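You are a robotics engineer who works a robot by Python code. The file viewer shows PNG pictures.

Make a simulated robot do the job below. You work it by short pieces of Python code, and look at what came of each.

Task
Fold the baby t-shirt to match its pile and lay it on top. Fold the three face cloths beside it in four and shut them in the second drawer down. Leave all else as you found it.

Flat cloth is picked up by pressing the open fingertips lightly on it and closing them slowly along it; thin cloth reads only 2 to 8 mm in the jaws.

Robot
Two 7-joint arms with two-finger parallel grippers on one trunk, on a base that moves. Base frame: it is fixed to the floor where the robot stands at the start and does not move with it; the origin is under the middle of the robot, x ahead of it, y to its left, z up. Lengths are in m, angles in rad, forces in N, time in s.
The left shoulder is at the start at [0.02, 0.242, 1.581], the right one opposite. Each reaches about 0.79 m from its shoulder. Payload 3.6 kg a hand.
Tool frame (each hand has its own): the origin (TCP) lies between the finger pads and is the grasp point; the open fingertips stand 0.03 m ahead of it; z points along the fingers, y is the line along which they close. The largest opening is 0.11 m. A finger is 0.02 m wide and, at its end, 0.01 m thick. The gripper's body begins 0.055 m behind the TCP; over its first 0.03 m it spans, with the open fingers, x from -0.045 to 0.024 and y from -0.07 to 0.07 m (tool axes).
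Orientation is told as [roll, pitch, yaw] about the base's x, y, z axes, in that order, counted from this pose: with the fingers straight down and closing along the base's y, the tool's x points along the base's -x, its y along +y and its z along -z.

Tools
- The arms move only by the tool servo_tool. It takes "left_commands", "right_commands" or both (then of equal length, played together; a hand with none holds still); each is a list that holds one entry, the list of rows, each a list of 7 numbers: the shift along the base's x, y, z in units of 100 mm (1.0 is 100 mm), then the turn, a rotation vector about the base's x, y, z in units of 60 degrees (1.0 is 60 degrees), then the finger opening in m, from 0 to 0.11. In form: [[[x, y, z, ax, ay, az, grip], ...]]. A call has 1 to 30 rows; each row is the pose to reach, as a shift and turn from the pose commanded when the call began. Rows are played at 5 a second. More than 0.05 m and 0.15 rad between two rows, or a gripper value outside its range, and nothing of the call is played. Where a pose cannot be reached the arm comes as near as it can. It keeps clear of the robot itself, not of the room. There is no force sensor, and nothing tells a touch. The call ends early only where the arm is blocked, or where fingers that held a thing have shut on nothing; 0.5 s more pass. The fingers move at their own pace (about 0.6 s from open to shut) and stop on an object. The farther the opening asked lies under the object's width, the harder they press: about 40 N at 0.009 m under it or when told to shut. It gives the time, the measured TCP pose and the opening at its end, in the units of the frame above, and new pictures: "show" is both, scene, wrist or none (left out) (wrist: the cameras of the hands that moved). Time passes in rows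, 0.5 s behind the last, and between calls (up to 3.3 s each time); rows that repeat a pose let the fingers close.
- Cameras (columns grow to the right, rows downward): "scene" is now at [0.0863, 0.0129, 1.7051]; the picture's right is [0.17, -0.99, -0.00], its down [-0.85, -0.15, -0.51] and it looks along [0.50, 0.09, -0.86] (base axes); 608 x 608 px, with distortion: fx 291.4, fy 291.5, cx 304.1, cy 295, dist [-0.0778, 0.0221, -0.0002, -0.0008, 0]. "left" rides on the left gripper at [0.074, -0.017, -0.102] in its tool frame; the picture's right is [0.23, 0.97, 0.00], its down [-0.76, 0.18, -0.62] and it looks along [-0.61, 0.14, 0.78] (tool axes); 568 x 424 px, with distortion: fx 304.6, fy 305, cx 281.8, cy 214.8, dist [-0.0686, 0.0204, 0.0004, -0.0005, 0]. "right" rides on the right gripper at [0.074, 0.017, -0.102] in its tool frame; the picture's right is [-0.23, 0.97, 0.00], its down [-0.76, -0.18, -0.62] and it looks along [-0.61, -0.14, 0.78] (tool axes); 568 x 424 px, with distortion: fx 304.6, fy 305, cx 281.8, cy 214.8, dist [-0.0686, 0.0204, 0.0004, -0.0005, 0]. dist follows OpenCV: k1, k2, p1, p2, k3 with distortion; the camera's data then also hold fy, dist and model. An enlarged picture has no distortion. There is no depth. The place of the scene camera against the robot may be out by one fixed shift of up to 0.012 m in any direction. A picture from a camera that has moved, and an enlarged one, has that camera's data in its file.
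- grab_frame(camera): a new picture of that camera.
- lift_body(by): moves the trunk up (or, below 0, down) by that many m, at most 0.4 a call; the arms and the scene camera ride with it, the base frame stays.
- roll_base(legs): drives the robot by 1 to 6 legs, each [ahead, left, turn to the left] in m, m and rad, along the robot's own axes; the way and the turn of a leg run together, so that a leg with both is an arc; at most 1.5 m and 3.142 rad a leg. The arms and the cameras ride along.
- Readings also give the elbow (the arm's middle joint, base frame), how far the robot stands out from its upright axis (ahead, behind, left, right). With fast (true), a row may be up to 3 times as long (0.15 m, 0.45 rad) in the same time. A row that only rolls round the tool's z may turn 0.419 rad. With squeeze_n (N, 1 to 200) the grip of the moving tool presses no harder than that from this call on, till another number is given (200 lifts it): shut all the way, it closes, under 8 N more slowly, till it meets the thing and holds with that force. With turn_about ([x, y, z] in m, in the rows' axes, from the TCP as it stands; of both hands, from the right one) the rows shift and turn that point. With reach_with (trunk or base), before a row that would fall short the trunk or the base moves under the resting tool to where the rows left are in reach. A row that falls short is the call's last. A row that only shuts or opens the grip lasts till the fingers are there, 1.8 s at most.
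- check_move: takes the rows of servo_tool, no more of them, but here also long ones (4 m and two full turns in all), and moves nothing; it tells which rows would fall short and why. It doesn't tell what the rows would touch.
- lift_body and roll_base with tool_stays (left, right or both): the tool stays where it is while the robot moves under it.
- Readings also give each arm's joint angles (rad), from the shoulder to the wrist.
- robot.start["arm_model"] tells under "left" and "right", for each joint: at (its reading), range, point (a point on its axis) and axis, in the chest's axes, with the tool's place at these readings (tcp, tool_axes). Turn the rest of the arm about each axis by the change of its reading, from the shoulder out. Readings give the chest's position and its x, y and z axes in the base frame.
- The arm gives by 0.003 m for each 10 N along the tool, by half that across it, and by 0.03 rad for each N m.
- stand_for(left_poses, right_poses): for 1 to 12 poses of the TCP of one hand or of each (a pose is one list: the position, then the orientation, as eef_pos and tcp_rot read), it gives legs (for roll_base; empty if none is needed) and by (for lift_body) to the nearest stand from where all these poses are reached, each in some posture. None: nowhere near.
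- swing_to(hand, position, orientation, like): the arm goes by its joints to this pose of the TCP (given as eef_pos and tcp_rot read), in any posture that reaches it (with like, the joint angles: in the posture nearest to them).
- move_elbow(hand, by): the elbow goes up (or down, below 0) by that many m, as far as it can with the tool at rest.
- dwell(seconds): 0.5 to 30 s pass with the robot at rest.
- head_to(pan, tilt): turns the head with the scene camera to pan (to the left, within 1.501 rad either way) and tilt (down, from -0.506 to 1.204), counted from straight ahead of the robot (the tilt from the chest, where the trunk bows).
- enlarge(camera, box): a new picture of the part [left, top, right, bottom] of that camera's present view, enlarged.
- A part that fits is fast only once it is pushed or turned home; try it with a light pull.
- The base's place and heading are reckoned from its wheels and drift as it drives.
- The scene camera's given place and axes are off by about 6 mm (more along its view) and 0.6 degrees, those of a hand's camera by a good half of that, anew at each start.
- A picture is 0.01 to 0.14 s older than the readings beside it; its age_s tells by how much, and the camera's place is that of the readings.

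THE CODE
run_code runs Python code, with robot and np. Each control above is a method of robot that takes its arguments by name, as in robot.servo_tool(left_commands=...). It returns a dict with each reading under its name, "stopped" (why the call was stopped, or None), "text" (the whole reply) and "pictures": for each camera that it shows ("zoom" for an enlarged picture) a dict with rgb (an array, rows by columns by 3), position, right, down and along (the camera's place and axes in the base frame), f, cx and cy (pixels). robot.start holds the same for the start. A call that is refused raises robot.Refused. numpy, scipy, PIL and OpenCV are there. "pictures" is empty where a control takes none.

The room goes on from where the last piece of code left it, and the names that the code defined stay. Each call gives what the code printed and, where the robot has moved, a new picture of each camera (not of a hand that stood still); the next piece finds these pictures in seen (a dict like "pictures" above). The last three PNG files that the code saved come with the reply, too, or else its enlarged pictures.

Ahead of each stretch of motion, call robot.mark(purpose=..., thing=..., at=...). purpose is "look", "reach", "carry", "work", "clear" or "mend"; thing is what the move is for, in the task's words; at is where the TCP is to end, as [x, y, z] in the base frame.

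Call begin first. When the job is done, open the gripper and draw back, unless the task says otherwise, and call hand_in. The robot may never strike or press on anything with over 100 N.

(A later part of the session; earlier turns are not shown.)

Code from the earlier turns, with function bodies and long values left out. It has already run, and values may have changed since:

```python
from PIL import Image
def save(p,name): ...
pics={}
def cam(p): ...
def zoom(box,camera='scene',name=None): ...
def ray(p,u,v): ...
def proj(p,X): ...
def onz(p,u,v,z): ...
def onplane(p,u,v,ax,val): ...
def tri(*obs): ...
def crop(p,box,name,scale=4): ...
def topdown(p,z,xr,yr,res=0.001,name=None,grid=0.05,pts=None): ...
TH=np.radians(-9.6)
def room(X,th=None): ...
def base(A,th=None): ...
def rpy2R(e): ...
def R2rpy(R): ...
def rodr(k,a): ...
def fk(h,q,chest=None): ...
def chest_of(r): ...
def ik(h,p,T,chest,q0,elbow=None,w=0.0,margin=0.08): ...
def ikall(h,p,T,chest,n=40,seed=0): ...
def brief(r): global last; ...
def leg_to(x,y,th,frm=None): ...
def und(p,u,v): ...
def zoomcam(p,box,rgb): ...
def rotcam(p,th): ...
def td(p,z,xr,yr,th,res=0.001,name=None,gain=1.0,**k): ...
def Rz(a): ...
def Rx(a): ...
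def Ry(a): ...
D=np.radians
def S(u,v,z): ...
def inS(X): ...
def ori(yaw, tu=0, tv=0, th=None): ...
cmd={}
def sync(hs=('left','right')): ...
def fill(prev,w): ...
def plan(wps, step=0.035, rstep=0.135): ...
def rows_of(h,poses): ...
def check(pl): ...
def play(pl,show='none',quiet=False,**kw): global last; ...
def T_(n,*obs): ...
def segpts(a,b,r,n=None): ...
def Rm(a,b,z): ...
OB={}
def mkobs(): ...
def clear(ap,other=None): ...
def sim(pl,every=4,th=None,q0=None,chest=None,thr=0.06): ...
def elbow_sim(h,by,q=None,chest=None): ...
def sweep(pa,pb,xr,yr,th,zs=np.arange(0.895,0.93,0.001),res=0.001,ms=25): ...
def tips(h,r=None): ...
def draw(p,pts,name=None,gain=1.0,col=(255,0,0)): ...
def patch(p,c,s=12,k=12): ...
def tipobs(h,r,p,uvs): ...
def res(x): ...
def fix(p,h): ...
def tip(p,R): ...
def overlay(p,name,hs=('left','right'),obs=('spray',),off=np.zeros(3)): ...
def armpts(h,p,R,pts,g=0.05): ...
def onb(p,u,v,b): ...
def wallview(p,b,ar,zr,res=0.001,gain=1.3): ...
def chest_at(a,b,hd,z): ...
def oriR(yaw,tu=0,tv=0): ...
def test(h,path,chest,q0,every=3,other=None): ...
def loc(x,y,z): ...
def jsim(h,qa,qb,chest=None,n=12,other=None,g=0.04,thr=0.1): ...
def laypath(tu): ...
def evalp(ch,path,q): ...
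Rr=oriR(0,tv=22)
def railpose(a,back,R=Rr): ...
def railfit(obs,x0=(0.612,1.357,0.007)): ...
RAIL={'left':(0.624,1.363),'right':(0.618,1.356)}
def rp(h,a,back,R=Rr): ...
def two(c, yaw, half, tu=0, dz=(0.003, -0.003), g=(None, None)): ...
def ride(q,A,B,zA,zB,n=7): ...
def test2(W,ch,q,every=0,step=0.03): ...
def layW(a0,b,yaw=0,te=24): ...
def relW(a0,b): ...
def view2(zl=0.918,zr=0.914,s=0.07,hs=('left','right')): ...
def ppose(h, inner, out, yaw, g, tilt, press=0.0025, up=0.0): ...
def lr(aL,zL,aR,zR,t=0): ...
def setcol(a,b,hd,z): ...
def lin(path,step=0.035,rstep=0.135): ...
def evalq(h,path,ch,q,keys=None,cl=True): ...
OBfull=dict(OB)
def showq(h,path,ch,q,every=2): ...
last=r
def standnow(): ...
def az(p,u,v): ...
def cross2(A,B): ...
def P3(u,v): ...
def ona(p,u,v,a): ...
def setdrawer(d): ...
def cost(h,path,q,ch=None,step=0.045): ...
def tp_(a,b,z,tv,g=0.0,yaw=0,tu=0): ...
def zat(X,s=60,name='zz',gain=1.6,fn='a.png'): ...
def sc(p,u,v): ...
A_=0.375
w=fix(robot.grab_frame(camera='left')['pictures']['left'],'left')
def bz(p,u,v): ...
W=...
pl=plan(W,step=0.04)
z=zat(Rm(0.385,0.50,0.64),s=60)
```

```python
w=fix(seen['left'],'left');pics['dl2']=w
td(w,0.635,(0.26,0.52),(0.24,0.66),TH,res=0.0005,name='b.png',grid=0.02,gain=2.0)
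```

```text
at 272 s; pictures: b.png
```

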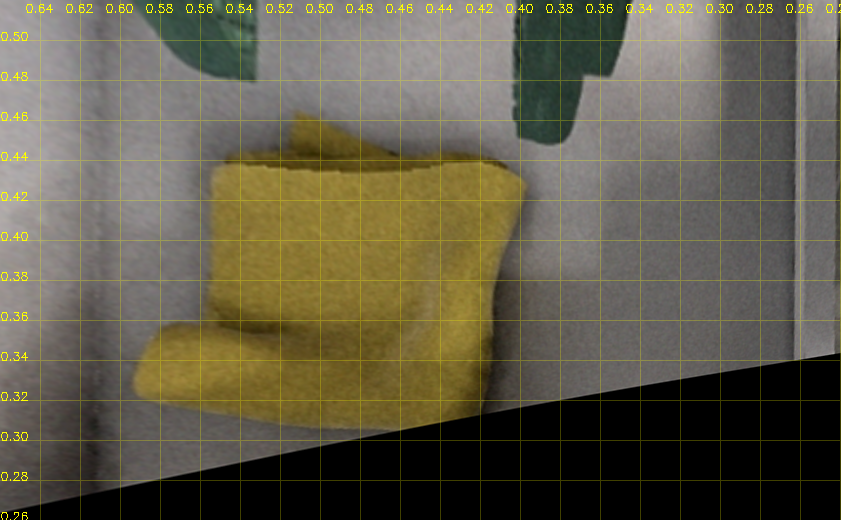

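```python
for k in ['jar','salt','soap','shelf']: OB[k]=OBfull[k]
def ridesim(q,A,B,n=6,thr=0.06):
    for t in np.linspace(0,1,n):
        s=np.array(A)*(1-t)+np.array(B)*t;ch=chest_at(*s);setcol(*s);o=[]
        for h in q:
            p,R,pts,_=fk(h,q[h],ch);ap=armpts(h,p,R,pts,0.04)
            o+=[h[0],room(p),'el',room(pts[3]),{k:(round(float(v[0]),3),v[1]) for k,v in clear(ap).items() if v[0]<thr and k!='column'}]
        print(np.round(s,2),*o)
    return ch
def lifted(q,st,z1,stay=()):
    out={}
    for h in q:
        qq=np.array(q[h]);p,R,_,_=fk(h,qq,chest_at(*st))
        for t in np.linspace(0,1,11)[1:]:
            zz=st[3]+(z1-st[3])*t;qq,e1,e2,pts=ik(h,p+(0 if h in stay else np.array([0,0,zz-st[3]])),R,chest_at(*st[:3],zz),qq,margin=0.03)
        out[h]=qq;print(h,'lifted',np.round(qq,2),'err',round(e1,4),'el',room(pts[3]))
    return out
st0=standnow();q0={h:np.array(last[h+'_joint angles']) for h in ('left','right')}
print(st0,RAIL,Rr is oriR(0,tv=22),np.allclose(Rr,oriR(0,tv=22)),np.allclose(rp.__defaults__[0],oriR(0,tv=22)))
Rr=oriR(0,tv=22)
q1=lifted(q0,st0,1.52,stay=('right',));st1=(*st0[:3],1.52);setcol(*st1)
def rel(st,f,l,z): 
    return Rm(st[0],st[1],z)+Rz(TH+D(st[2]))@np.array([f,l,0])
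RS2=(0.17,0.04,86,1.52)
Rrel=Rz(D(st1[2]-RS2[2]))@oriR(0,tv=15)
q2=test2([{'left':(rel(st1,0.42,0.11,1.33),Rrel,0.044),'right':(rel(st1,0.42,-0.11,1.33),Rrel,0.044)}],chest_at(*st1),q1,every=4)
ch=ridesim(q2,st1,RS2)
q3=test2([{'left':(rp('left',0.098,0.085),Rr,0.044),'right':(rp('right',0.30,0.085),Rr,0.044)},{'left':(rp('left',0.098,-0.006),Rr,0.044),'right':(rp('right',0.30,-0.006),Rr,0.044)}],ch,q2,every=4)
```

```text
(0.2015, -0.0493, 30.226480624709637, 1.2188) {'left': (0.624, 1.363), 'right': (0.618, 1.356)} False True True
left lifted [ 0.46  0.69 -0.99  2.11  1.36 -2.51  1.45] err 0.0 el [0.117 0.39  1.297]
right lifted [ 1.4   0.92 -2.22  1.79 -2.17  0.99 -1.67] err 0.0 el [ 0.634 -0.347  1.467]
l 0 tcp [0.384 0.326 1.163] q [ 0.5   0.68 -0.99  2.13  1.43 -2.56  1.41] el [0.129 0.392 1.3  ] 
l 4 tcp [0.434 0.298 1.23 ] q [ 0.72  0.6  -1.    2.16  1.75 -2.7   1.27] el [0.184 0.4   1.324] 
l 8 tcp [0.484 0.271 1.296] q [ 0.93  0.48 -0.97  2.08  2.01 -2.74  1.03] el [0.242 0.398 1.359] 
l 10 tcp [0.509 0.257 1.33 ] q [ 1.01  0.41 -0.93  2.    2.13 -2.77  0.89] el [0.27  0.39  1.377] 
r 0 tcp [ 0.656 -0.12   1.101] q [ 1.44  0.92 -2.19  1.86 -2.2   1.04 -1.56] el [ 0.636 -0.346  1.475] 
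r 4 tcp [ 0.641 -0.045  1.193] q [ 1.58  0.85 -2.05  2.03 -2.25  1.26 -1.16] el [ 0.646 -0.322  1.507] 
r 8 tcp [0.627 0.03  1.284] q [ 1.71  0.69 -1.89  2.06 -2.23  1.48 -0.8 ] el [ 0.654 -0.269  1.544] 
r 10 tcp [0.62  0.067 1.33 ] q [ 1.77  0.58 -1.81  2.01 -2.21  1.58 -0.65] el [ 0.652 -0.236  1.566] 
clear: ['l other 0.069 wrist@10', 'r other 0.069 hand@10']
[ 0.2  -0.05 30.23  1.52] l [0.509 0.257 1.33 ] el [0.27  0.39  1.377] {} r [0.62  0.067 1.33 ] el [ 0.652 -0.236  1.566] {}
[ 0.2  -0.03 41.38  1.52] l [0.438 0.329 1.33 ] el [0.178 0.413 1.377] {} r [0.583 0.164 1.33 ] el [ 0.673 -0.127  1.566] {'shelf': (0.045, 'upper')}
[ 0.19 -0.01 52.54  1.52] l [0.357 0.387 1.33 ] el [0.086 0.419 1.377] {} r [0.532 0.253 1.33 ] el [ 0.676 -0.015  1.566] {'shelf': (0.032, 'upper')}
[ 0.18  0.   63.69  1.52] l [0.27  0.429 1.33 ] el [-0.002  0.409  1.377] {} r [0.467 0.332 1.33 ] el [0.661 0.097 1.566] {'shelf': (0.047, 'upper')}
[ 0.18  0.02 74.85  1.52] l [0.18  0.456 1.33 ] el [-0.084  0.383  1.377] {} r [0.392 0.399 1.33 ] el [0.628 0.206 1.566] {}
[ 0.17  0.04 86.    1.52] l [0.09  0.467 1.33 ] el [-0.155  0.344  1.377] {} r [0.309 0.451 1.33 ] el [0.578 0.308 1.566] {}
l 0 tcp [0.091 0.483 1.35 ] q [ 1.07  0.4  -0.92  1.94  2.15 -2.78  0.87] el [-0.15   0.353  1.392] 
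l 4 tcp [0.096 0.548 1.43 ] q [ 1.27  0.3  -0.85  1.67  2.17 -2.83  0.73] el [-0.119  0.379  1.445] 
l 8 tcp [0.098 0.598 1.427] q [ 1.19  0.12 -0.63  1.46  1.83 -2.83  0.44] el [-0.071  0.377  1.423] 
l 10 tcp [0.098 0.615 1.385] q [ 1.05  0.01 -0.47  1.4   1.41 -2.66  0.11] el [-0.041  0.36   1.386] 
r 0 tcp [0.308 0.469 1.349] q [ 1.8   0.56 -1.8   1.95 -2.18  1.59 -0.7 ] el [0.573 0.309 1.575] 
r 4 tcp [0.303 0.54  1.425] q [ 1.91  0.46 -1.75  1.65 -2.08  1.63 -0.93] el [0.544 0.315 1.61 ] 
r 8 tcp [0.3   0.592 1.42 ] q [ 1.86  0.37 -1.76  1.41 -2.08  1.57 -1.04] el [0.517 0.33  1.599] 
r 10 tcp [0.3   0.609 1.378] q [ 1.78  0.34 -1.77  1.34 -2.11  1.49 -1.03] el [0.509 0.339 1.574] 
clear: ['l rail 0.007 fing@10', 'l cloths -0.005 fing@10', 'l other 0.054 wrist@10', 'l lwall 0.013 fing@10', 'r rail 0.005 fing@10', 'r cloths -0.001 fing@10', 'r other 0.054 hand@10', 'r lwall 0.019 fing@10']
at 272 s; pictures: none, as the robot has not moved
```

```python
setcol(*st0)
Rrel=Rz(D(st0[2]-RS2[2]))@oriR(0,tv=22)
Wr=[{'left':(Rm(0.385,0.32,0.99),oriR(-25,tv=18,tu=6),0.044),'right':(Rm(0.645,-0.06,1.08),oriR(-30,tu=8,tv=5),0.044)},{'left':(rel(st0,0.44,0.115,1.07),Rrel,0.044),'right':(rel(st0,0.44,-0.115,1.07),Rrel,0.044)}]
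q2=test2(Wr,chest_of(last),q0,every=3)
RSlow=(*RS2[:3],st0[3]);ch=ridesim(q2,st0,RSlow)
q3=lifted(q2,RSlow,1.52);ch=chest_at(*RS2);setcol(*RS2)
Wg=[{'left':(rp('left',0.098,0.085),Rr,0.044),'right':(rp('right',0.30,0.085),Rr,0.044)},{'left':(rp('left',0.098,-0.006),Rr,0.044),'right':(rp('right',0.30,-0.006),Rr,0.044)}]
q4=test2(Wg,ch,q3,every=4)
q3b=dict(q3);q3b['left']=elbow_sim('left',0.1,q3['left'],ch);print(np.round(q3b['left'],2));q4=test2(Wg,ch,q3b,every=4)
```

```text
l 0 tcp [0.373 0.331 0.876] q [ 0.54  0.75 -0.98  2.32  1.6  -2.76  1.65] el [0.133 0.417 1.   ] 
l 3 tcp [0.382 0.323 0.961] q [ 0.94  0.84 -1.1   2.47  2.11 -2.83  1.7 ] el [0.174 0.466 1.071] 
l 6 tcp [0.431 0.304 1.017] q [ 1.17  0.73 -1.1   2.4   2.3  -2.83  1.52] el [0.23  0.466 1.102] 
l 9 tcp [0.501 0.28  1.057] q [ 1.24  0.53 -1.03  2.22  2.28 -2.83  1.21] el [0.287 0.441 1.109] 
l 10 tcp [0.524 0.272 1.07 ] q [ 1.26  0.47 -0.99  2.16  2.26 -2.83  1.09] el [0.305 0.43  1.109] 
r 0 tcp [ 0.655 -0.123  1.08 ] q [ 2.28  1.23 -2.03  2.31 -1.95  1.81 -1.91] el [ 0.619 -0.415  1.278] 
r 3 tcp [ 0.647 -0.076  1.08 ] q [ 2.21  1.09 -1.95  2.34 -1.98  1.7  -1.47] el [ 0.641 -0.378  1.29 ] 
r 6 tcp [ 0.643 -0.016  1.077] q [ 2.12  0.91 -1.88  2.3  -2.07  1.62 -1.04] el [ 0.664 -0.323  1.297] 
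r 9 tcp [0.64  0.051 1.072] q [ 2.03  0.7  -1.83  2.22 -2.2   1.6  -0.65] el [ 0.678 -0.258  1.296] 
r 10 tcp [0.64  0.073 1.07 ] q [ 2.01  0.63 -1.82  2.18 -2.25  1.6  -0.54] el [ 0.68  -0.235  1.295] 
clear: ['l counter 0.064 hand@0']
[ 0.2  -0.05 30.23  1.22] l [0.526 0.271 1.067] el [0.308 0.43  1.107] {} r [0.642 0.072 1.067] el [ 0.683 -0.234  1.292] {}
[ 0.2  -0.03 41.38  1.22] l [0.452 0.346 1.067] el [0.207 0.46  1.107] {} r [0.604 0.173 1.067] el [ 0.704 -0.12   1.292] {}
[ 0.19 -0.01 52.54  1.22] l [0.368 0.406 1.067] el [0.106 0.47  1.107] {} r [0.55  0.266 1.067] el [ 0.705 -0.002  1.292] {}
[ 0.18  0.   63.69  1.22] l [0.277 0.451 1.067] el [0.007 0.463 1.107] {} r [0.483 0.348 1.067] el [0.687 0.116 1.292] {}
[ 0.18  0.02 74.85  1.22] l [0.183 0.478 1.067] el [-0.084  0.438  1.107] {} r [0.405 0.418 1.067] el [0.649 0.229 1.292] {}
[ 0.17  0.04 86.    1.22] l [0.088 0.489 1.067] el [-0.166  0.398  1.107] {} r [0.317 0.472 1.067] el [0.594 0.334 1.292] {}
left lifted [ 1.08  0.4  -0.89  1.99  2.13 -2.83  0.9 ] err 0.0 el [-0.15   0.354  1.393]
right lifted [ 1.89  0.59 -1.85  2.01 -2.2   1.53 -0.63] err 0.0 el [0.582 0.298 1.596]
l 0 tcp [0.09  0.507 1.388] q [ 1.14  0.37 -0.88  1.91  2.15 -2.83  0.85] el [-0.143  0.363  1.409] 
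l 4 tcp [0.098 0.581 1.47 ] q [ 1.35  0.22 -0.79  1.5   2.1  -2.83  0.61] el [-0.097  0.387  1.471] 
l 8 tcp [0.098 0.615 1.385] q [ 1.05  0.01 -0.47  1.4   1.41 -2.66  0.11] el [-0.041  0.36   1.386] 
r 0 tcp [0.314 0.493 1.387] q [ 1.91  0.56 -1.83  1.92 -2.15  1.54 -0.71] el [0.573 0.301 1.605] 
r 4 tcp [0.3   0.575 1.463] q [ 1.99  0.38 -1.79  1.46 -1.99  1.6  -1.04] el [0.521 0.317 1.633] 
r 8 tcp [0.3   0.609 1.378] q [ 1.81  0.33 -1.83  1.34 -2.05  1.44 -1.01] el [0.507 0.338 1.582] 
clear: ['l rail 0.007 fing@8', 'l cloths -0.005 fing@8', 'l other 0.054 wrist@8', 'l lwall 0.013 fing@8', 'r rail 0.005 fing@8', 'r cloths -0.001 fing@8', 'r other 0.054 hand@8', 'r lwall 0.019 fing@8']
[ 1.47  0.56 -1.36  1.99  1.89 -2.11  0.57]
l 0 tcp [0.09  0.507 1.388] q [ 1.5   0.54 -1.34  1.91  1.93 -2.12  0.52] el [-0.185  0.37   1.506] 
l 4 tcp [0.098 0.581 1.47 ] q [ 1.64  0.39 -1.25  1.5   2.01 -2.19  0.29] el [-0.142  0.382  1.547] 
l 8 tcp [0.098 0.615 1.385] q [ 1.44  0.36 -1.22  1.4   1.73 -2.02  0.11] el [-0.132  0.384  1.488] 
r 0 tcp [0.314 0.493 1.387] q [ 1.91  0.56 -1.83  1.92 -2.15  1.54 -0.71] el [0.573 0.301 1.605] 
r 4 tcp [0.3   0.575 1.463] q [ 1.99  0.38 -1.79  1.46 -1.99  1.6  -1.04] el [0.521 0.317 1.633] 
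r 8 tcp [0.3   0.609 1.378] q [ 1.81  0.33 -1.83  1.34 -2.05  1.44 -1.01] el [0.507 0.338 1.582] 
clear: ['l rail 0.007 fing@8', 'l cloths -0.005 fing@8', 'l other 0.054 wrist@5', 'l lwall 0.013 fing@8', 'r rail 0.005 fing@8', 'r cloths -0.001 fing@8', 'r other 0.054 hand@5', 'r lwall 0.019 fing@8']
at 272 s; pictures: none, as the robot has not moved
```

```python
RS2=(0.17,0.03,86,1.52)
robot.mark(purpose='reach',thing='grey face cloth',at=[float(x) for x in rp('left',0.098,-0.006)])
r=robot.move_elbow(hand='left',by=0.1);last=r;sync();print(r['stopped'],r['left_joint angles'],room(r['left_elbow']))
pl=plan(Wr,step=0.045);q2=sim(pl,every=0,thr=0.07);c=check(pl)
ch=ridesim(q2,st0,(*RS2[:3],st0[3]))
```

```text
None [1.103, 0.831, -1.698, 2.239, 1.424, -2.197, 1.733] [0.19  0.469 1.086]
l 7 tcp [0.524 0.272 1.07 ] q [ 1.52  0.57 -1.28  2.15  1.99 -2.29  0.79] el [0.295 0.456 1.177] 
r 7 tcp [0.64  0.073 1.07 ] q [ 2.01  0.63 -1.82  2.18 -2.25  1.6  -0.53] el [ 0.68  -0.234  1.296] 
clear: ['l cloths 0.065 upper@3', 'l column -0.025 upper@6', 'l counter 0.065 hand@0']
check: every row is in reach
[ 0.2  -0.05 30.23  1.22] l [0.526 0.271 1.066] el [0.299 0.456 1.174] {} r [0.642 0.072 1.066] el [ 0.683 -0.234  1.293] {}
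[ 0.2  -0.03 41.38  1.22] l [0.452 0.344 1.066] el [0.193 0.482 1.174] {} r [0.604 0.171 1.066] el [ 0.704 -0.122  1.293] {}
[ 0.19 -0.02 52.54  1.22] l [0.368 0.402 1.066] el [0.087 0.487 1.174] {} r [0.55  0.262 1.066] el [ 0.705 -0.006  1.293] {}
[ 0.18 -0.   63.69  1.22] l [0.277 0.445 1.066] el [-0.015  0.474  1.174] {} r [0.483 0.342 1.066] el [0.686 0.11  1.293] {}
[ 0.18  0.01 74.85  1.22] l [0.182 0.47  1.066] el [-0.109  0.443  1.174] {} r [0.404 0.41  1.066] el [0.649 0.221 1.293] {}
[ 0.17  0.03 86.    1.22] l [0.088 0.479 1.066] el [-0.193  0.395  1.174] {} r [0.317 0.462 1.066] el [0.594 0.324 1.293] {}
at 274 s; pictures: scene
```

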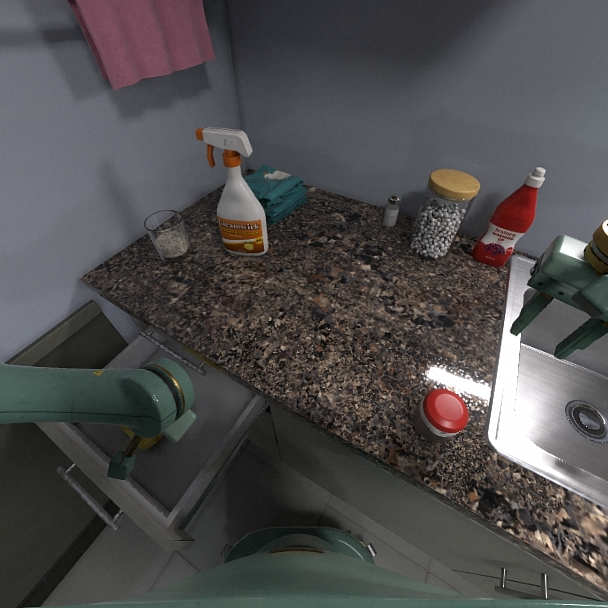

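```python
r=play(pl)
if not r['bad']:
    P_=Rm(RS2[0],RS2[1],0);leg=leg_to(P_[0],P_[1],TH+D(RS2[2]));print(leg)
    r=robot.roll_base(legs=[leg]);last=r;sync();print(r['stopped'],standnow())
    pics['turn1']=r['pictures']['scene'];save(pics['turn1'],'a.png')
    if not r['stopped']:
        r=robot.lift_body(by=0.30);brief(r);sync();print(standnow(),room(r['left_eef_pos']),room(r['right_eef_pos']))
```

```text
left t 275.8 at [0.523 0.272 1.07 ] err mm [-0.9  0.2  0.2] rot [0.    0.004 0.007] w 0.0433 q [ 1.52  0.57 -1.28  2.15  2.   -2.29  0.8 ] el [0.296 0.456 1.178]
right t 275.8 at [0.638 0.073 1.07 ] err mm [-1.3 -0.1  0.1] rot [ 0.003 -0.001  0.003] w 0.0442 q [ 2.01  0.63 -1.81  2.18 -2.26  1.61 -0.54] el [ 0.68  -0.235  1.294]
[0.05278014500169788, 0.07136940269196607, 0.9734315485236679]
None (0.1701, 0.0295, 85.68879519337332, 1.2185)
t 282.9 stopped None
  left [0.1687, 0.4578, 1.3687] [0.379, 0.0, -0.171] w 0.0433 q [1.714, 0.579, -1.641, 1.997, 1.868, -1.813, 0.504] el [-0.133, 0.383, 1.5541]
  right [0.3921, 0.4014, 1.3694] [0.384, 0.001, -0.175] w 0.0442 q [1.859, 0.604, -1.808, 2.021, -2.238, 1.569, -0.649] el [0.625, 0.183, 1.5881]
    trunk travel left (down, up): [-0.632, 0.131]
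    robot x, y, heading: [0.1726, 0.0007, 1.328]
    stands out: [0.48, 0.3, 0.45, 0.46]
    chest position: [0.1724, 0.0043, 1.5181]
    chest axes: [[0.2427, 0.9701, -0.0047], [-0.9701, 0.2427, 0.0], [0.0012, 0.0046, 1.0]]
    head pan, tilt: [0.002, 0.848]
(0.1701, 0.0295, 85.68879519337332, 1.5181) [0.09  0.479 1.369] [0.32  0.461 1.369]
at 283 s; pictures: scene, right, left, a.png
```

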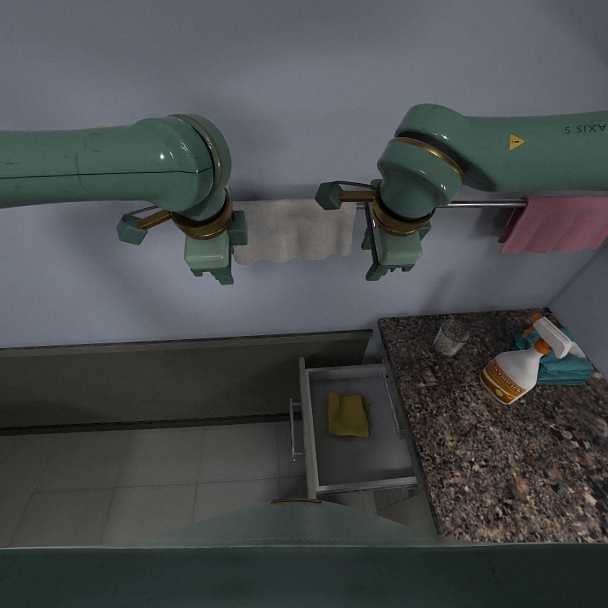

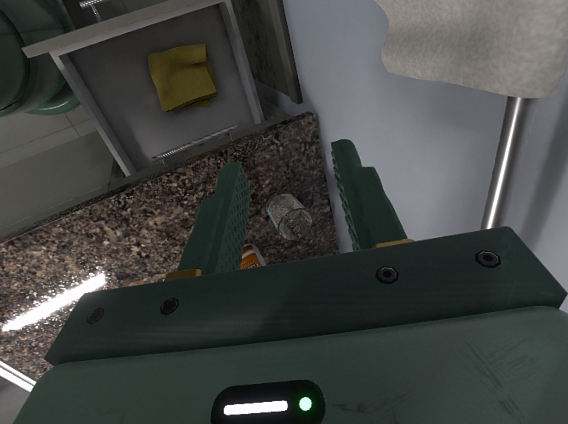

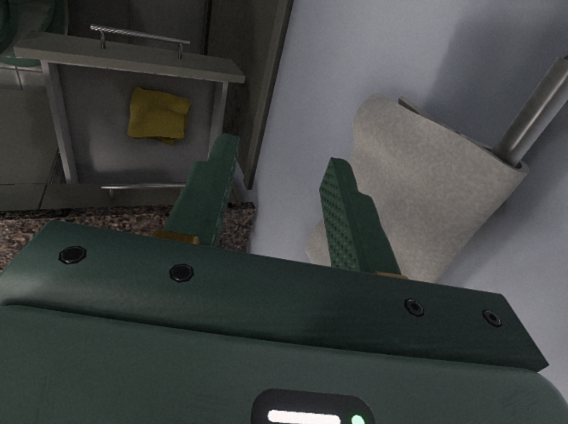

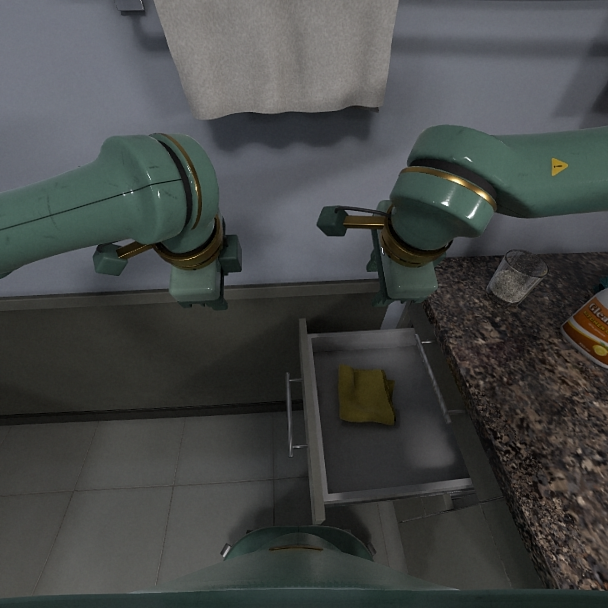

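```python
pics['gl0']=fix(seen['left'],'left');pics['gr0']=fix(seen['right'],'right');pics['gs0']=seen['scene']
setcol(*standnow())
a=wallview(pics['turn1'],0.605,(0.0,0.40),(1.19,1.39),res=0.0005,gain=1.5);b=wallview(pics['gs0'],0.605,(0.0,0.40),(1.19,1.39),res=0.0005,gain=1.5)
Image.fromarray(np.vstack([a,b])).save('a.png')
zl=fix(zoom((330,30,568,208),'left'),'left');zr=fix(zoom((350,0,568,240),'right'),'right')
Image.fromarray(np.clip(zl['rgb']*1.5,0,255).astype(np.uint8)).save('b.png');Image.fromarray(np.clip(zr['rgb']*1.3,0,255).astype(np.uint8)).save('c.png');print(zl['rgb'].shape,zr['rgb'].shape)
```

```text
(421, 568, 3) (421, 568, 3)
at 283 s; pictures: a.png, b.png, c.png
```

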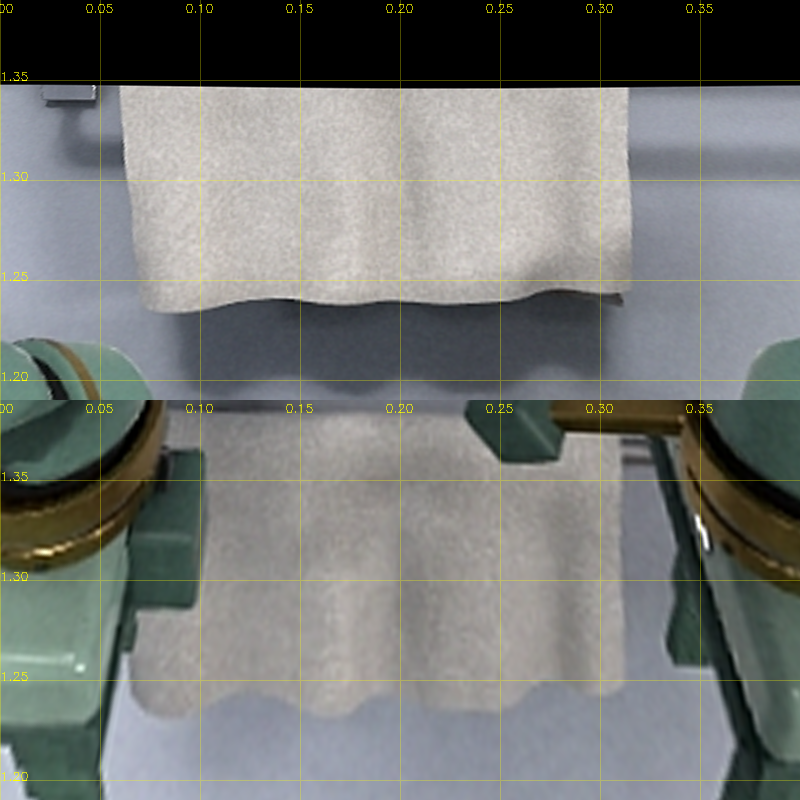

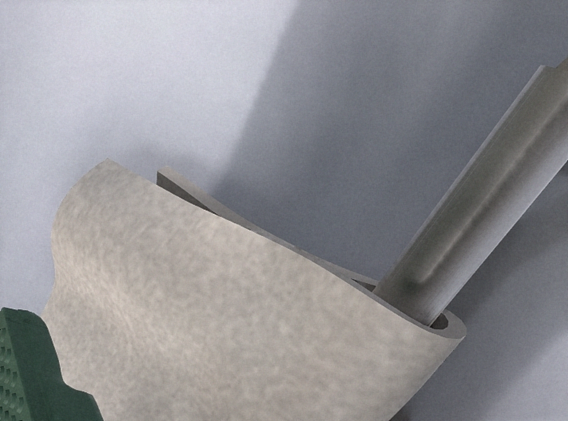

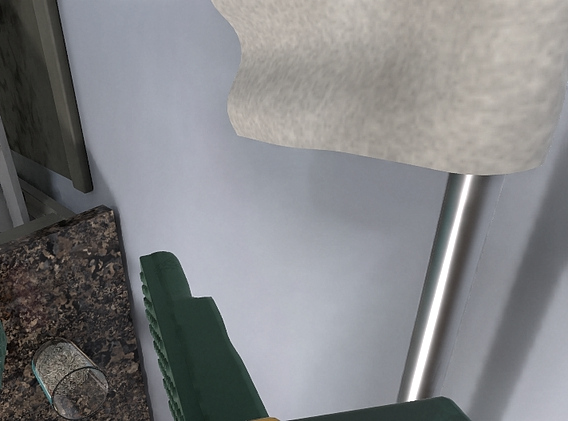

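```python
pics['zl0']=zl;pics['zr0']=zr
for aa in (0.055,0.065,0.075):
    print(aa,'front',ona(zl,107,160,aa),'back',ona(zl,162,168,aa),'top',ona(zl,466,333,aa),'rail',ona(zl,402,310,aa))
print('rail both',railfit([(zl,376,290,1),(zl,436,318,-1),(zl,540,68,1),(zl,566,165,-1)]),railfit([(zl,376,290,-1),(zl,436,318,1),(zl,540,68,-1),(zl,566,165,1)]))
for bb in (0.612,0.62,0.628):
    print(bb,'L edge',np.round(onb(zl,402,300,bb-0.008),4),'R edge',np.round(onb(zr,466,173,bb-0.01),4),'R rail',np.round(onb(zr,467,180,bb),4),np.round(onb(zr,417,395,bb),4),'L rail',np.round(onb(zl,406,304,bb),4))
```

```text
0.055 front [0.055 0.548 1.321] back [0.055 0.566 1.322] top [0.055 0.576 1.4  ] rail [0.055 0.567 1.392]
0.065 front [0.065 0.581 1.285] back [0.065 0.603 1.285] top [0.065 0.615 1.384] rail [0.065 0.605 1.374]
0.075 front [0.075 0.613 1.248] back [0.075 0.64  1.249] top [0.075 0.655 1.369] rail [0.075 0.642 1.357]
rail both (array([0.426, 1.459, 0.   ]), array([-0.,  0., -0.,  0.])) (array([ 0.426,  1.459, -0.   ]), array([-0.,  0., -0.,  0.]))
0.612 L edge [0.063 0.604 1.373] R edge [0.32  0.602 1.364] R rail [0.326 0.612 1.359] [0.422 0.612 1.361] L rail [0.065 0.612 1.371]
0.62 L edge [0.065 0.612 1.369] R edge [0.323 0.61  1.359] R rail [0.33  0.62  1.353] [0.43  0.62  1.355] L rail [0.067 0.62  1.367]
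0.628 L edge [0.067 0.62  1.365] R edge [0.327 0.618 1.354] R rail [0.334 0.628 1.348] [0.439 0.628 1.35 ] L rail [0.07  0.628 1.363]
at 283 s; pictures: none, as the robot has not moved
```

```python
aL,aR=0.094,0.297
pl=plan([{'left':(rp('left',aL,0.06),Rr,0.044),'right':(rp('right',aR,0.06),Rr,0.044)}],step=0.03);sim(pl,every=0);c=check(pl)
if 'every row' in c['text']:
    r=play(pl)
    zl1=fix(zoom((150,0,450,225),'left'),'left');zr1=fix(zoom((130,60,430,285),'right'),'right')
    Image.fromarray(np.clip(zl1['rgb']*1.4,0,255).astype(np.uint8)).save('b.png');Image.fromarray(np.clip(zr1['rgb']*1.3,0,255).astype(np.uint8)).save('c.png')
```

```text
l 4 tcp [0.094 0.59  1.446] q [ 1.77  0.42 -1.53  1.45  1.98 -1.87  0.12] el [-0.149  0.369  1.577] 
r 4 tcp [0.297 0.584 1.439] q [ 1.9   0.34 -1.76  1.37 -2.03  1.58 -1.08] el [0.51  0.317 1.611] 
clear: ['l rail 0.049 fing@2', 'l cloths 0.036 fing@2', 'l other 0.055 wrist@4', 'l lwall 0.037 fing@4', 'r rail 0.050 fing@3', 'r cloths 0.038 fing@3', 'r other 0.055 hand@4', 'r lwall 0.043 fing@4']
check: every row is in reach
left t 285.1 at [0.093 0.589 1.448] err mm [-1.3 -1.   1.5] rot [-0.002  0.     0.006] w 0.0433 q [ 1.78  0.43 -1.53  1.45  1.99 -1.87  0.13] el [-0.15   0.368  1.579]
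right t 285.1 at [0.296 0.585 1.44 ] err mm [-0.6  1.   0.1] rot [-0.004  0.001 -0.   ] w 0.0442 q [ 1.9   0.33 -1.76  1.36 -2.03  1.59 -1.09] el [0.508 0.317 1.611]
at 285 s; pictures: scene, right, left, b.png, c.png
```

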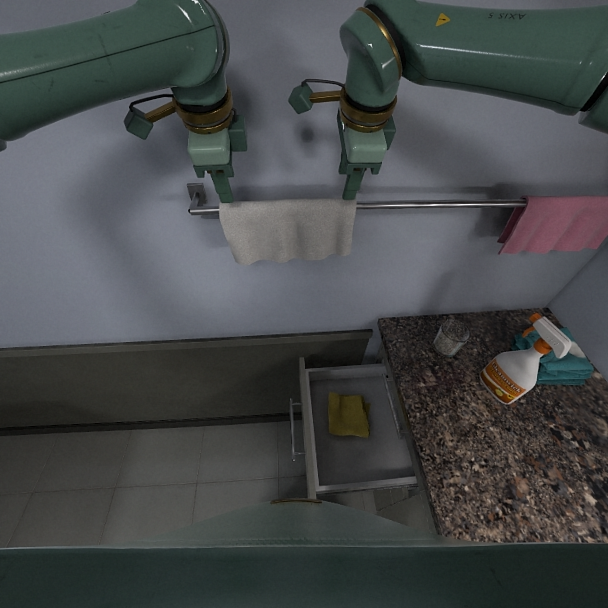

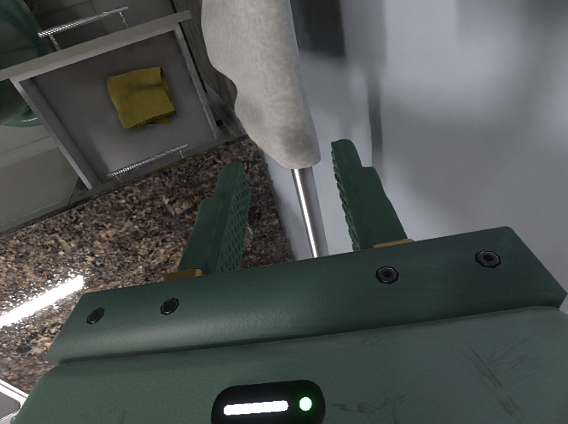

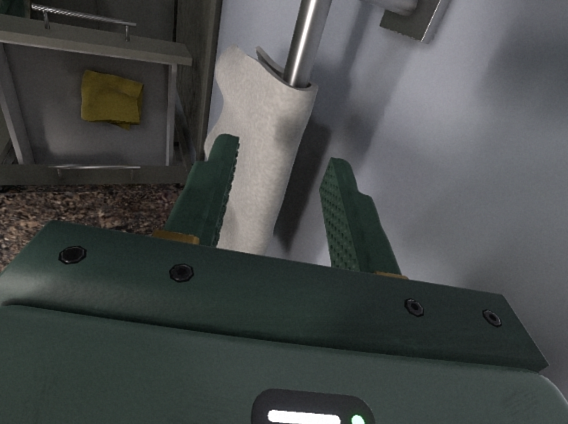

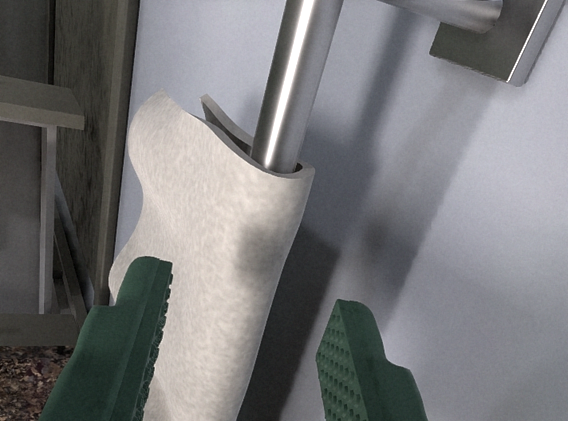

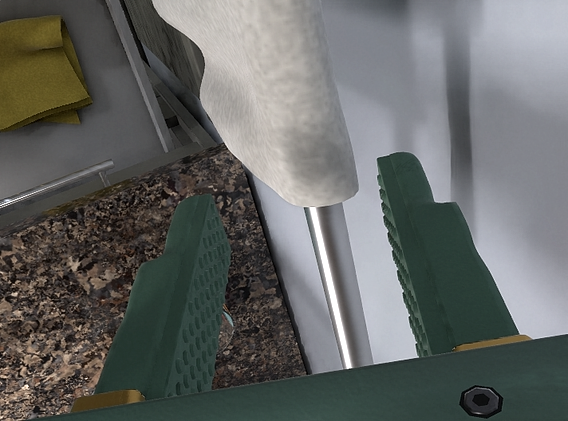

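```python
zl=pics['zl0'];zr=pics['zr0']
for s in (1,-1):
    print('L',railfit([(zl,376,290,s),(zl,436,318,-s),(zl1,251,155,s),(zl1,297,163,-s),(zl1,285,3,s),(zl1,342,3,-s)]))
    print('R',railfit([(zr,448,180,s),(zr,488,182,-s),(zr,399,400,s),(zr,431,396,-s),(zr1,305,210,s),(zr1,343,208,-s),(zr1,344,366,s),(zr1,372,362,-s)]))
T_('front corner',(zl,107,160),(zl1,162,91));T_('back corner',(zl,161,167),(zl1,203,95));T_('top',(zl,440,333),(zl1,288,177))
print(onb(zr1,325,206,0.616))
```

```text
L (array([ 0.626,  1.364, -0.008]), array([-0.1,  0.1,  0. ,  0. ,  0.1, -0.1]))
R (array([ 0.623,  1.352, -0.007]), array([-0.3,  1.5, -1.3,  0.2,  1.1, -1.1,  0.6, -0.6]))
L (array([0.626, 1.364, 0.008]), array([-0.1,  0.1,  0. ,  0. ,  0.1, -0.1]))
R (array([0.623, 1.352, 0.007]), array([-0.3,  1.5, -1.3,  0.2,  1.1, -1.1,  0.6, -0.6]))
front corner [0.179 0.6   1.239] room [0.077 0.621 1.239] S [-0.028  0.625  1.239] [0.0006, 0.0006]
back corner [0.179 0.617 1.25 ] room [0.073 0.639 1.25 ] S [-0.034  0.642  1.25 ] [0.0009, 0.0009]
top [0.173 0.606 1.375] room [0.07  0.627 1.375] S [-0.036  0.629  1.375] [0.001, 0.001]
[0.321 0.616 1.375]
at 285 s; pictures: none, as the robot has not moved
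```

```python
RAIL['left']=(0.626,1.364);RAIL['right']=(0.6225,1.3535);aL,aR=0.096,0.296
def both(back,g): return {'left':(rp('left',aL,back),Rr,g),'right':(rp('right',aR,back),Rr,g)}
robot.mark(purpose='reach',thing='grey face cloth',at=[float(x) for x in rp('left',aL,-0.006)])
r=play(plan([dict(both(0.015,0.044),n=2),dict(both(-0.006,0.044),n=2)]))
r=play(plan([dict(both(-0.006,0.0),n=1),dict(both(-0.006,0.0),n=2)]),squeeze_n=12)
```

```text
left t 287.1 at [0.096 0.617 1.387] err mm [-0.4 -0.4  0.9] rot [-0.002  0.     0.006] w 0.0433 q [ 1.64  0.39 -1.53  1.35  1.83 -1.75  0.03] el [-0.138  0.376  1.54 ]
right t 287.1 at [0.295 0.614 1.376] err mm [-1.1  0.5  0.2] rot [-0.004  0.001 -0.   ] w 0.0442 q [ 1.77  0.27 -1.79  1.23 -2.06  1.47 -1.08] el [0.492 0.332 1.572]
left t 289.5 at [0.095 0.616 1.387] err mm [-0.6 -0.9  1.2] rot [ 0.002 -0.     0.006] w 0.0221 q [ 1.64  0.39 -1.53  1.36  1.83 -1.75  0.03] el [-0.139  0.376  1.54 ]
right t 289.5 at [0.295 0.614 1.376] err mm [-0.5 -0.   0.3] rot [-0.004  0.001  0.002] w 0.0213 q [ 1.77  0.27 -1.79  1.23 -2.06  1.47 -1.08] el [0.493 0.332 1.572]
at 290 s; pictures: scene, right, left
```

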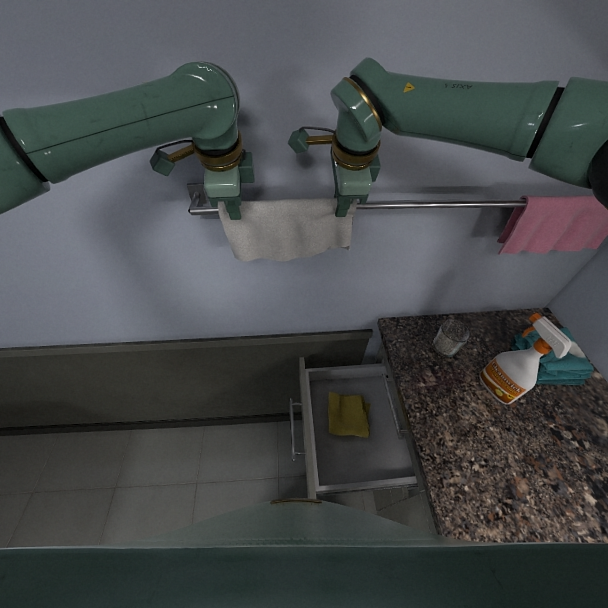

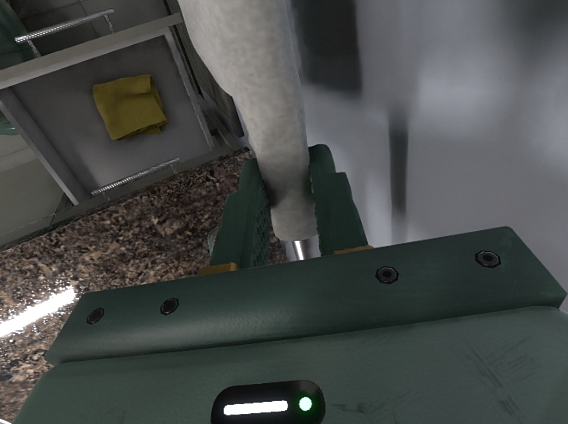

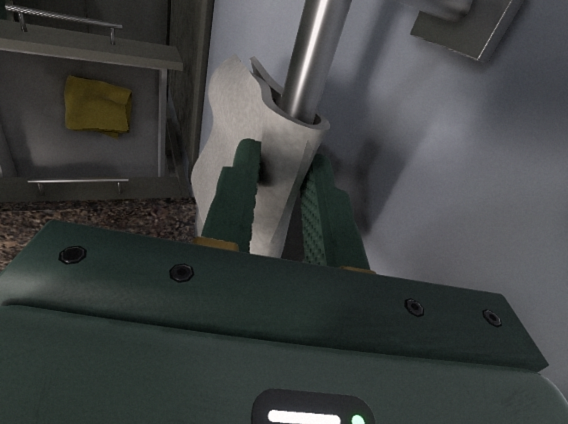

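```python
robot.mark(purpose='carry',thing='grey face cloth',at=[float(x) for x in Rm(0.56,0.22,0.96)])
r=play(plan([dict(both(0.012,0.0),n=6),dict(both(0.030,0.0),n=4)]))
```

```text
left t 292.0 at [0.095 0.603 1.421] err mm [-1.3 -0.7  1.1] rot [0.    0.002 0.003] w 0.0061 q [ 1.71  0.41 -1.53  1.41  1.92 -1.82  0.08] el [-0.144  0.372  1.56 ]
right t 292.0 at [0.295 0.6   1.409] err mm [-0.9  0.3  0.3] rot [-0.002  0.     0.002] w 0.0147 q [ 1.84  0.3  -1.78  1.3  -2.04  1.52 -1.08] el [0.5   0.325 1.593]
at 292 s; pictures: scene, right, left
```

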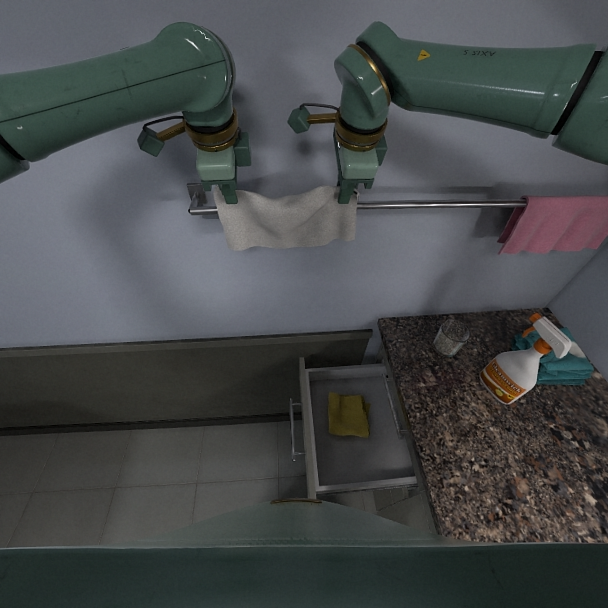

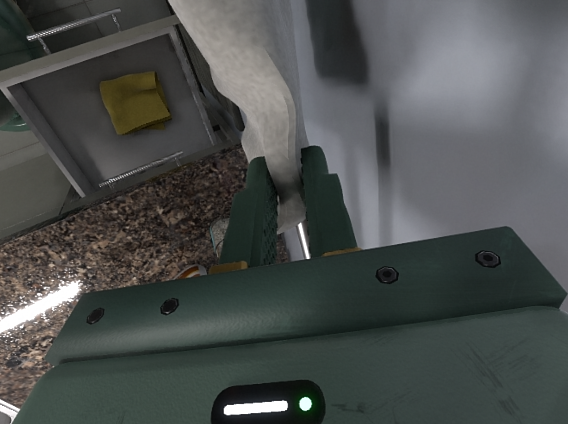

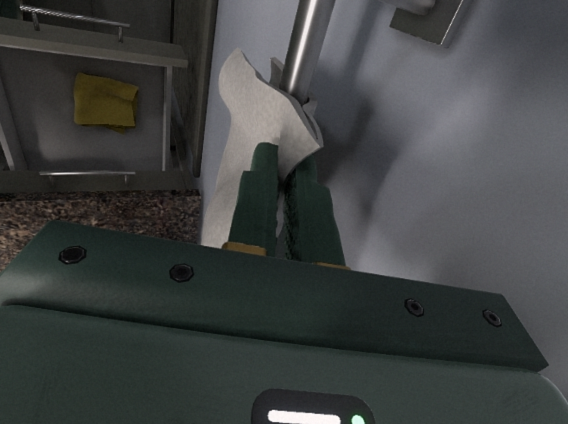

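```python
p=zoom((200,80,380,280),'right');Image.fromarray(np.clip(p['rgb']*1.5,0,255).astype(np.uint8)).save('b.png')
p=zoom((200,160,380,280),'scene');Image.fromarray(np.clip(p['rgb']*1.5,0,255).astype(np.uint8)).save('a.png')
p=zoom((190,20,390,220),'left');Image.fromarray(np.clip(p['rgb']*1.5,0,255).astype(np.uint8)).save('c.png')
```

```text
at 293 s; pictures: b.png, a.png, c.png
```

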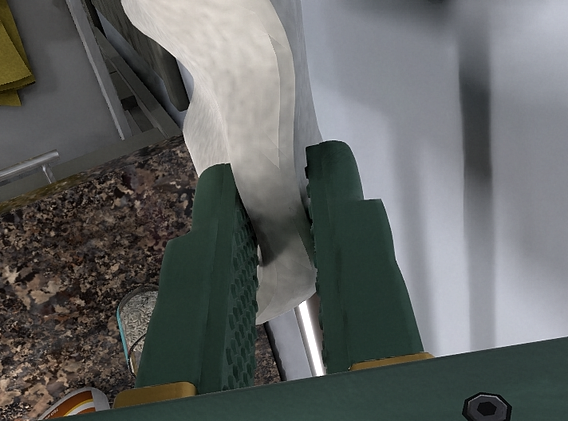

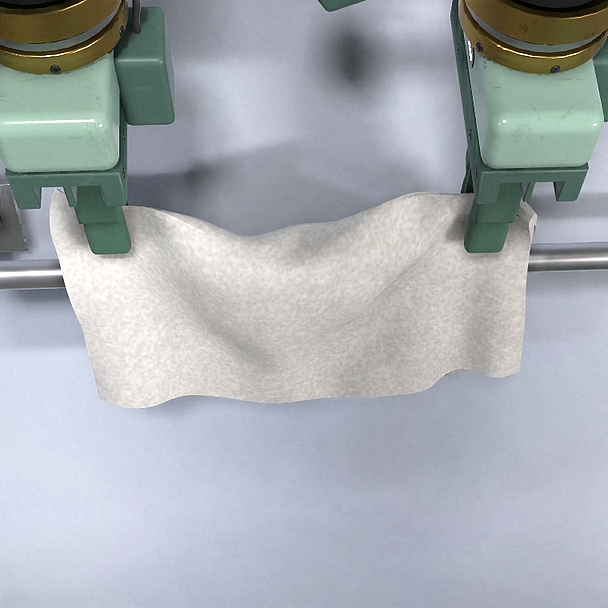

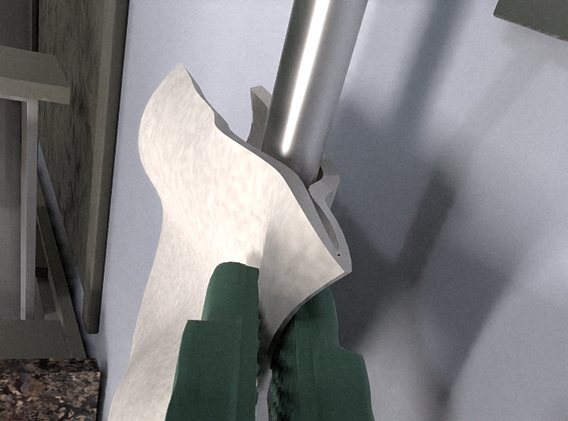

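```python
r=play(plan([dict(both(0.032,0.0),n=3)]),squeeze_n=35)
ac=(aL+aR)/2
def twoR(c,yaw,half,tu,g=(0.0,0.0),dz=(0.004,-0.004)): return two(c,yaw,half,tu,dz=dz,g=g)
print(room(twoR((ac,0.612,1.389),90,0.1,22)['left'][0]),room(cmd['left'][0]),room(twoR((ac,0.612,1.389),90,0.1,22)['right'][0]),room(cmd['right'][0]))
W=[twoR((ac,0.585,1.45),90,0.103,22),twoR((ac,0.54,1.47),90,0.104,20),twoR((ac,0.47,1.45),89,0.104,15),twoR((ac+0.002,0.45,1.40),86,0.104,10)]
pl=plan(W,step=0.028);q2=sim(pl,every=0);c=check(pl)
if max(r['left_gripper_width'],r['right_gripper_width'])<0.0125 and min(r['left_gripper_width'],r['right_gripper_width'])>0.003 and 'every row' in c['text']:
    r=play(pl)
```

```text
left t 294.4 at [0.095 0.603 1.423] err mm [-0.8  0.   1.1] rot [-0.002  0.     0.002] w 0.005 q [ 1.72  0.41 -1.52  1.4   1.92 -1.83  0.08] el [-0.143  0.372  1.561]
right t 294.4 at [0.295 0.6   1.412] err mm [-0.5  0.5  0.8] rot [ 0.002 -0.     0.002] w 0.0054 q [ 1.85  0.3  -1.78  1.3  -2.04  1.52 -1.08] el [0.501 0.324 1.594]
[0.096 0.601 1.421] [0.096 0.603 1.421] [0.296 0.601 1.413] [0.296 0.599 1.411]
l 9 tcp [0.094 0.452 1.433] q [ 1.86  0.55 -1.59  1.9   2.3  -1.93  0.41] el [-0.189  0.35   1.598] 
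r 9 tcp [0.301 0.438 1.425] q [ 1.97  0.53 -1.74  1.89 -1.95  1.75 -0.78] el [0.563 0.287 1.623] 
clear: ['l rail 0.053 fing@0', 'l cloths 0.040 fing@0', 'l other 0.055 hand@0', 'l lwall 0.050 hand@0', 'r rail 0.045 fing@0', 'r cloths 0.033 fing@0', 'r other 0.055 hand@0', 'r lwall 0.053 hand@0']
check: every row is in reach
left t 297.1 at [0.093 0.451 1.435] err mm [-0.5 -1.3  1.3] rot [ 0.006 -0.002 -0.002] w 0.005 q [ 1.88  0.56 -1.6   1.91  2.3  -1.92  0.4 ] el [-0.19   0.348  1.602]
right t 297.1 at [0.301 0.438 1.426] err mm [-0.5 -0.   0.5] rot [0.003 0.001 0.003] w 0.0054 q [ 1.98  0.52 -1.74  1.89 -1.94  1.75 -0.78] el [0.563 0.286 1.625]
at 297 s; pictures: scene, right, left
```

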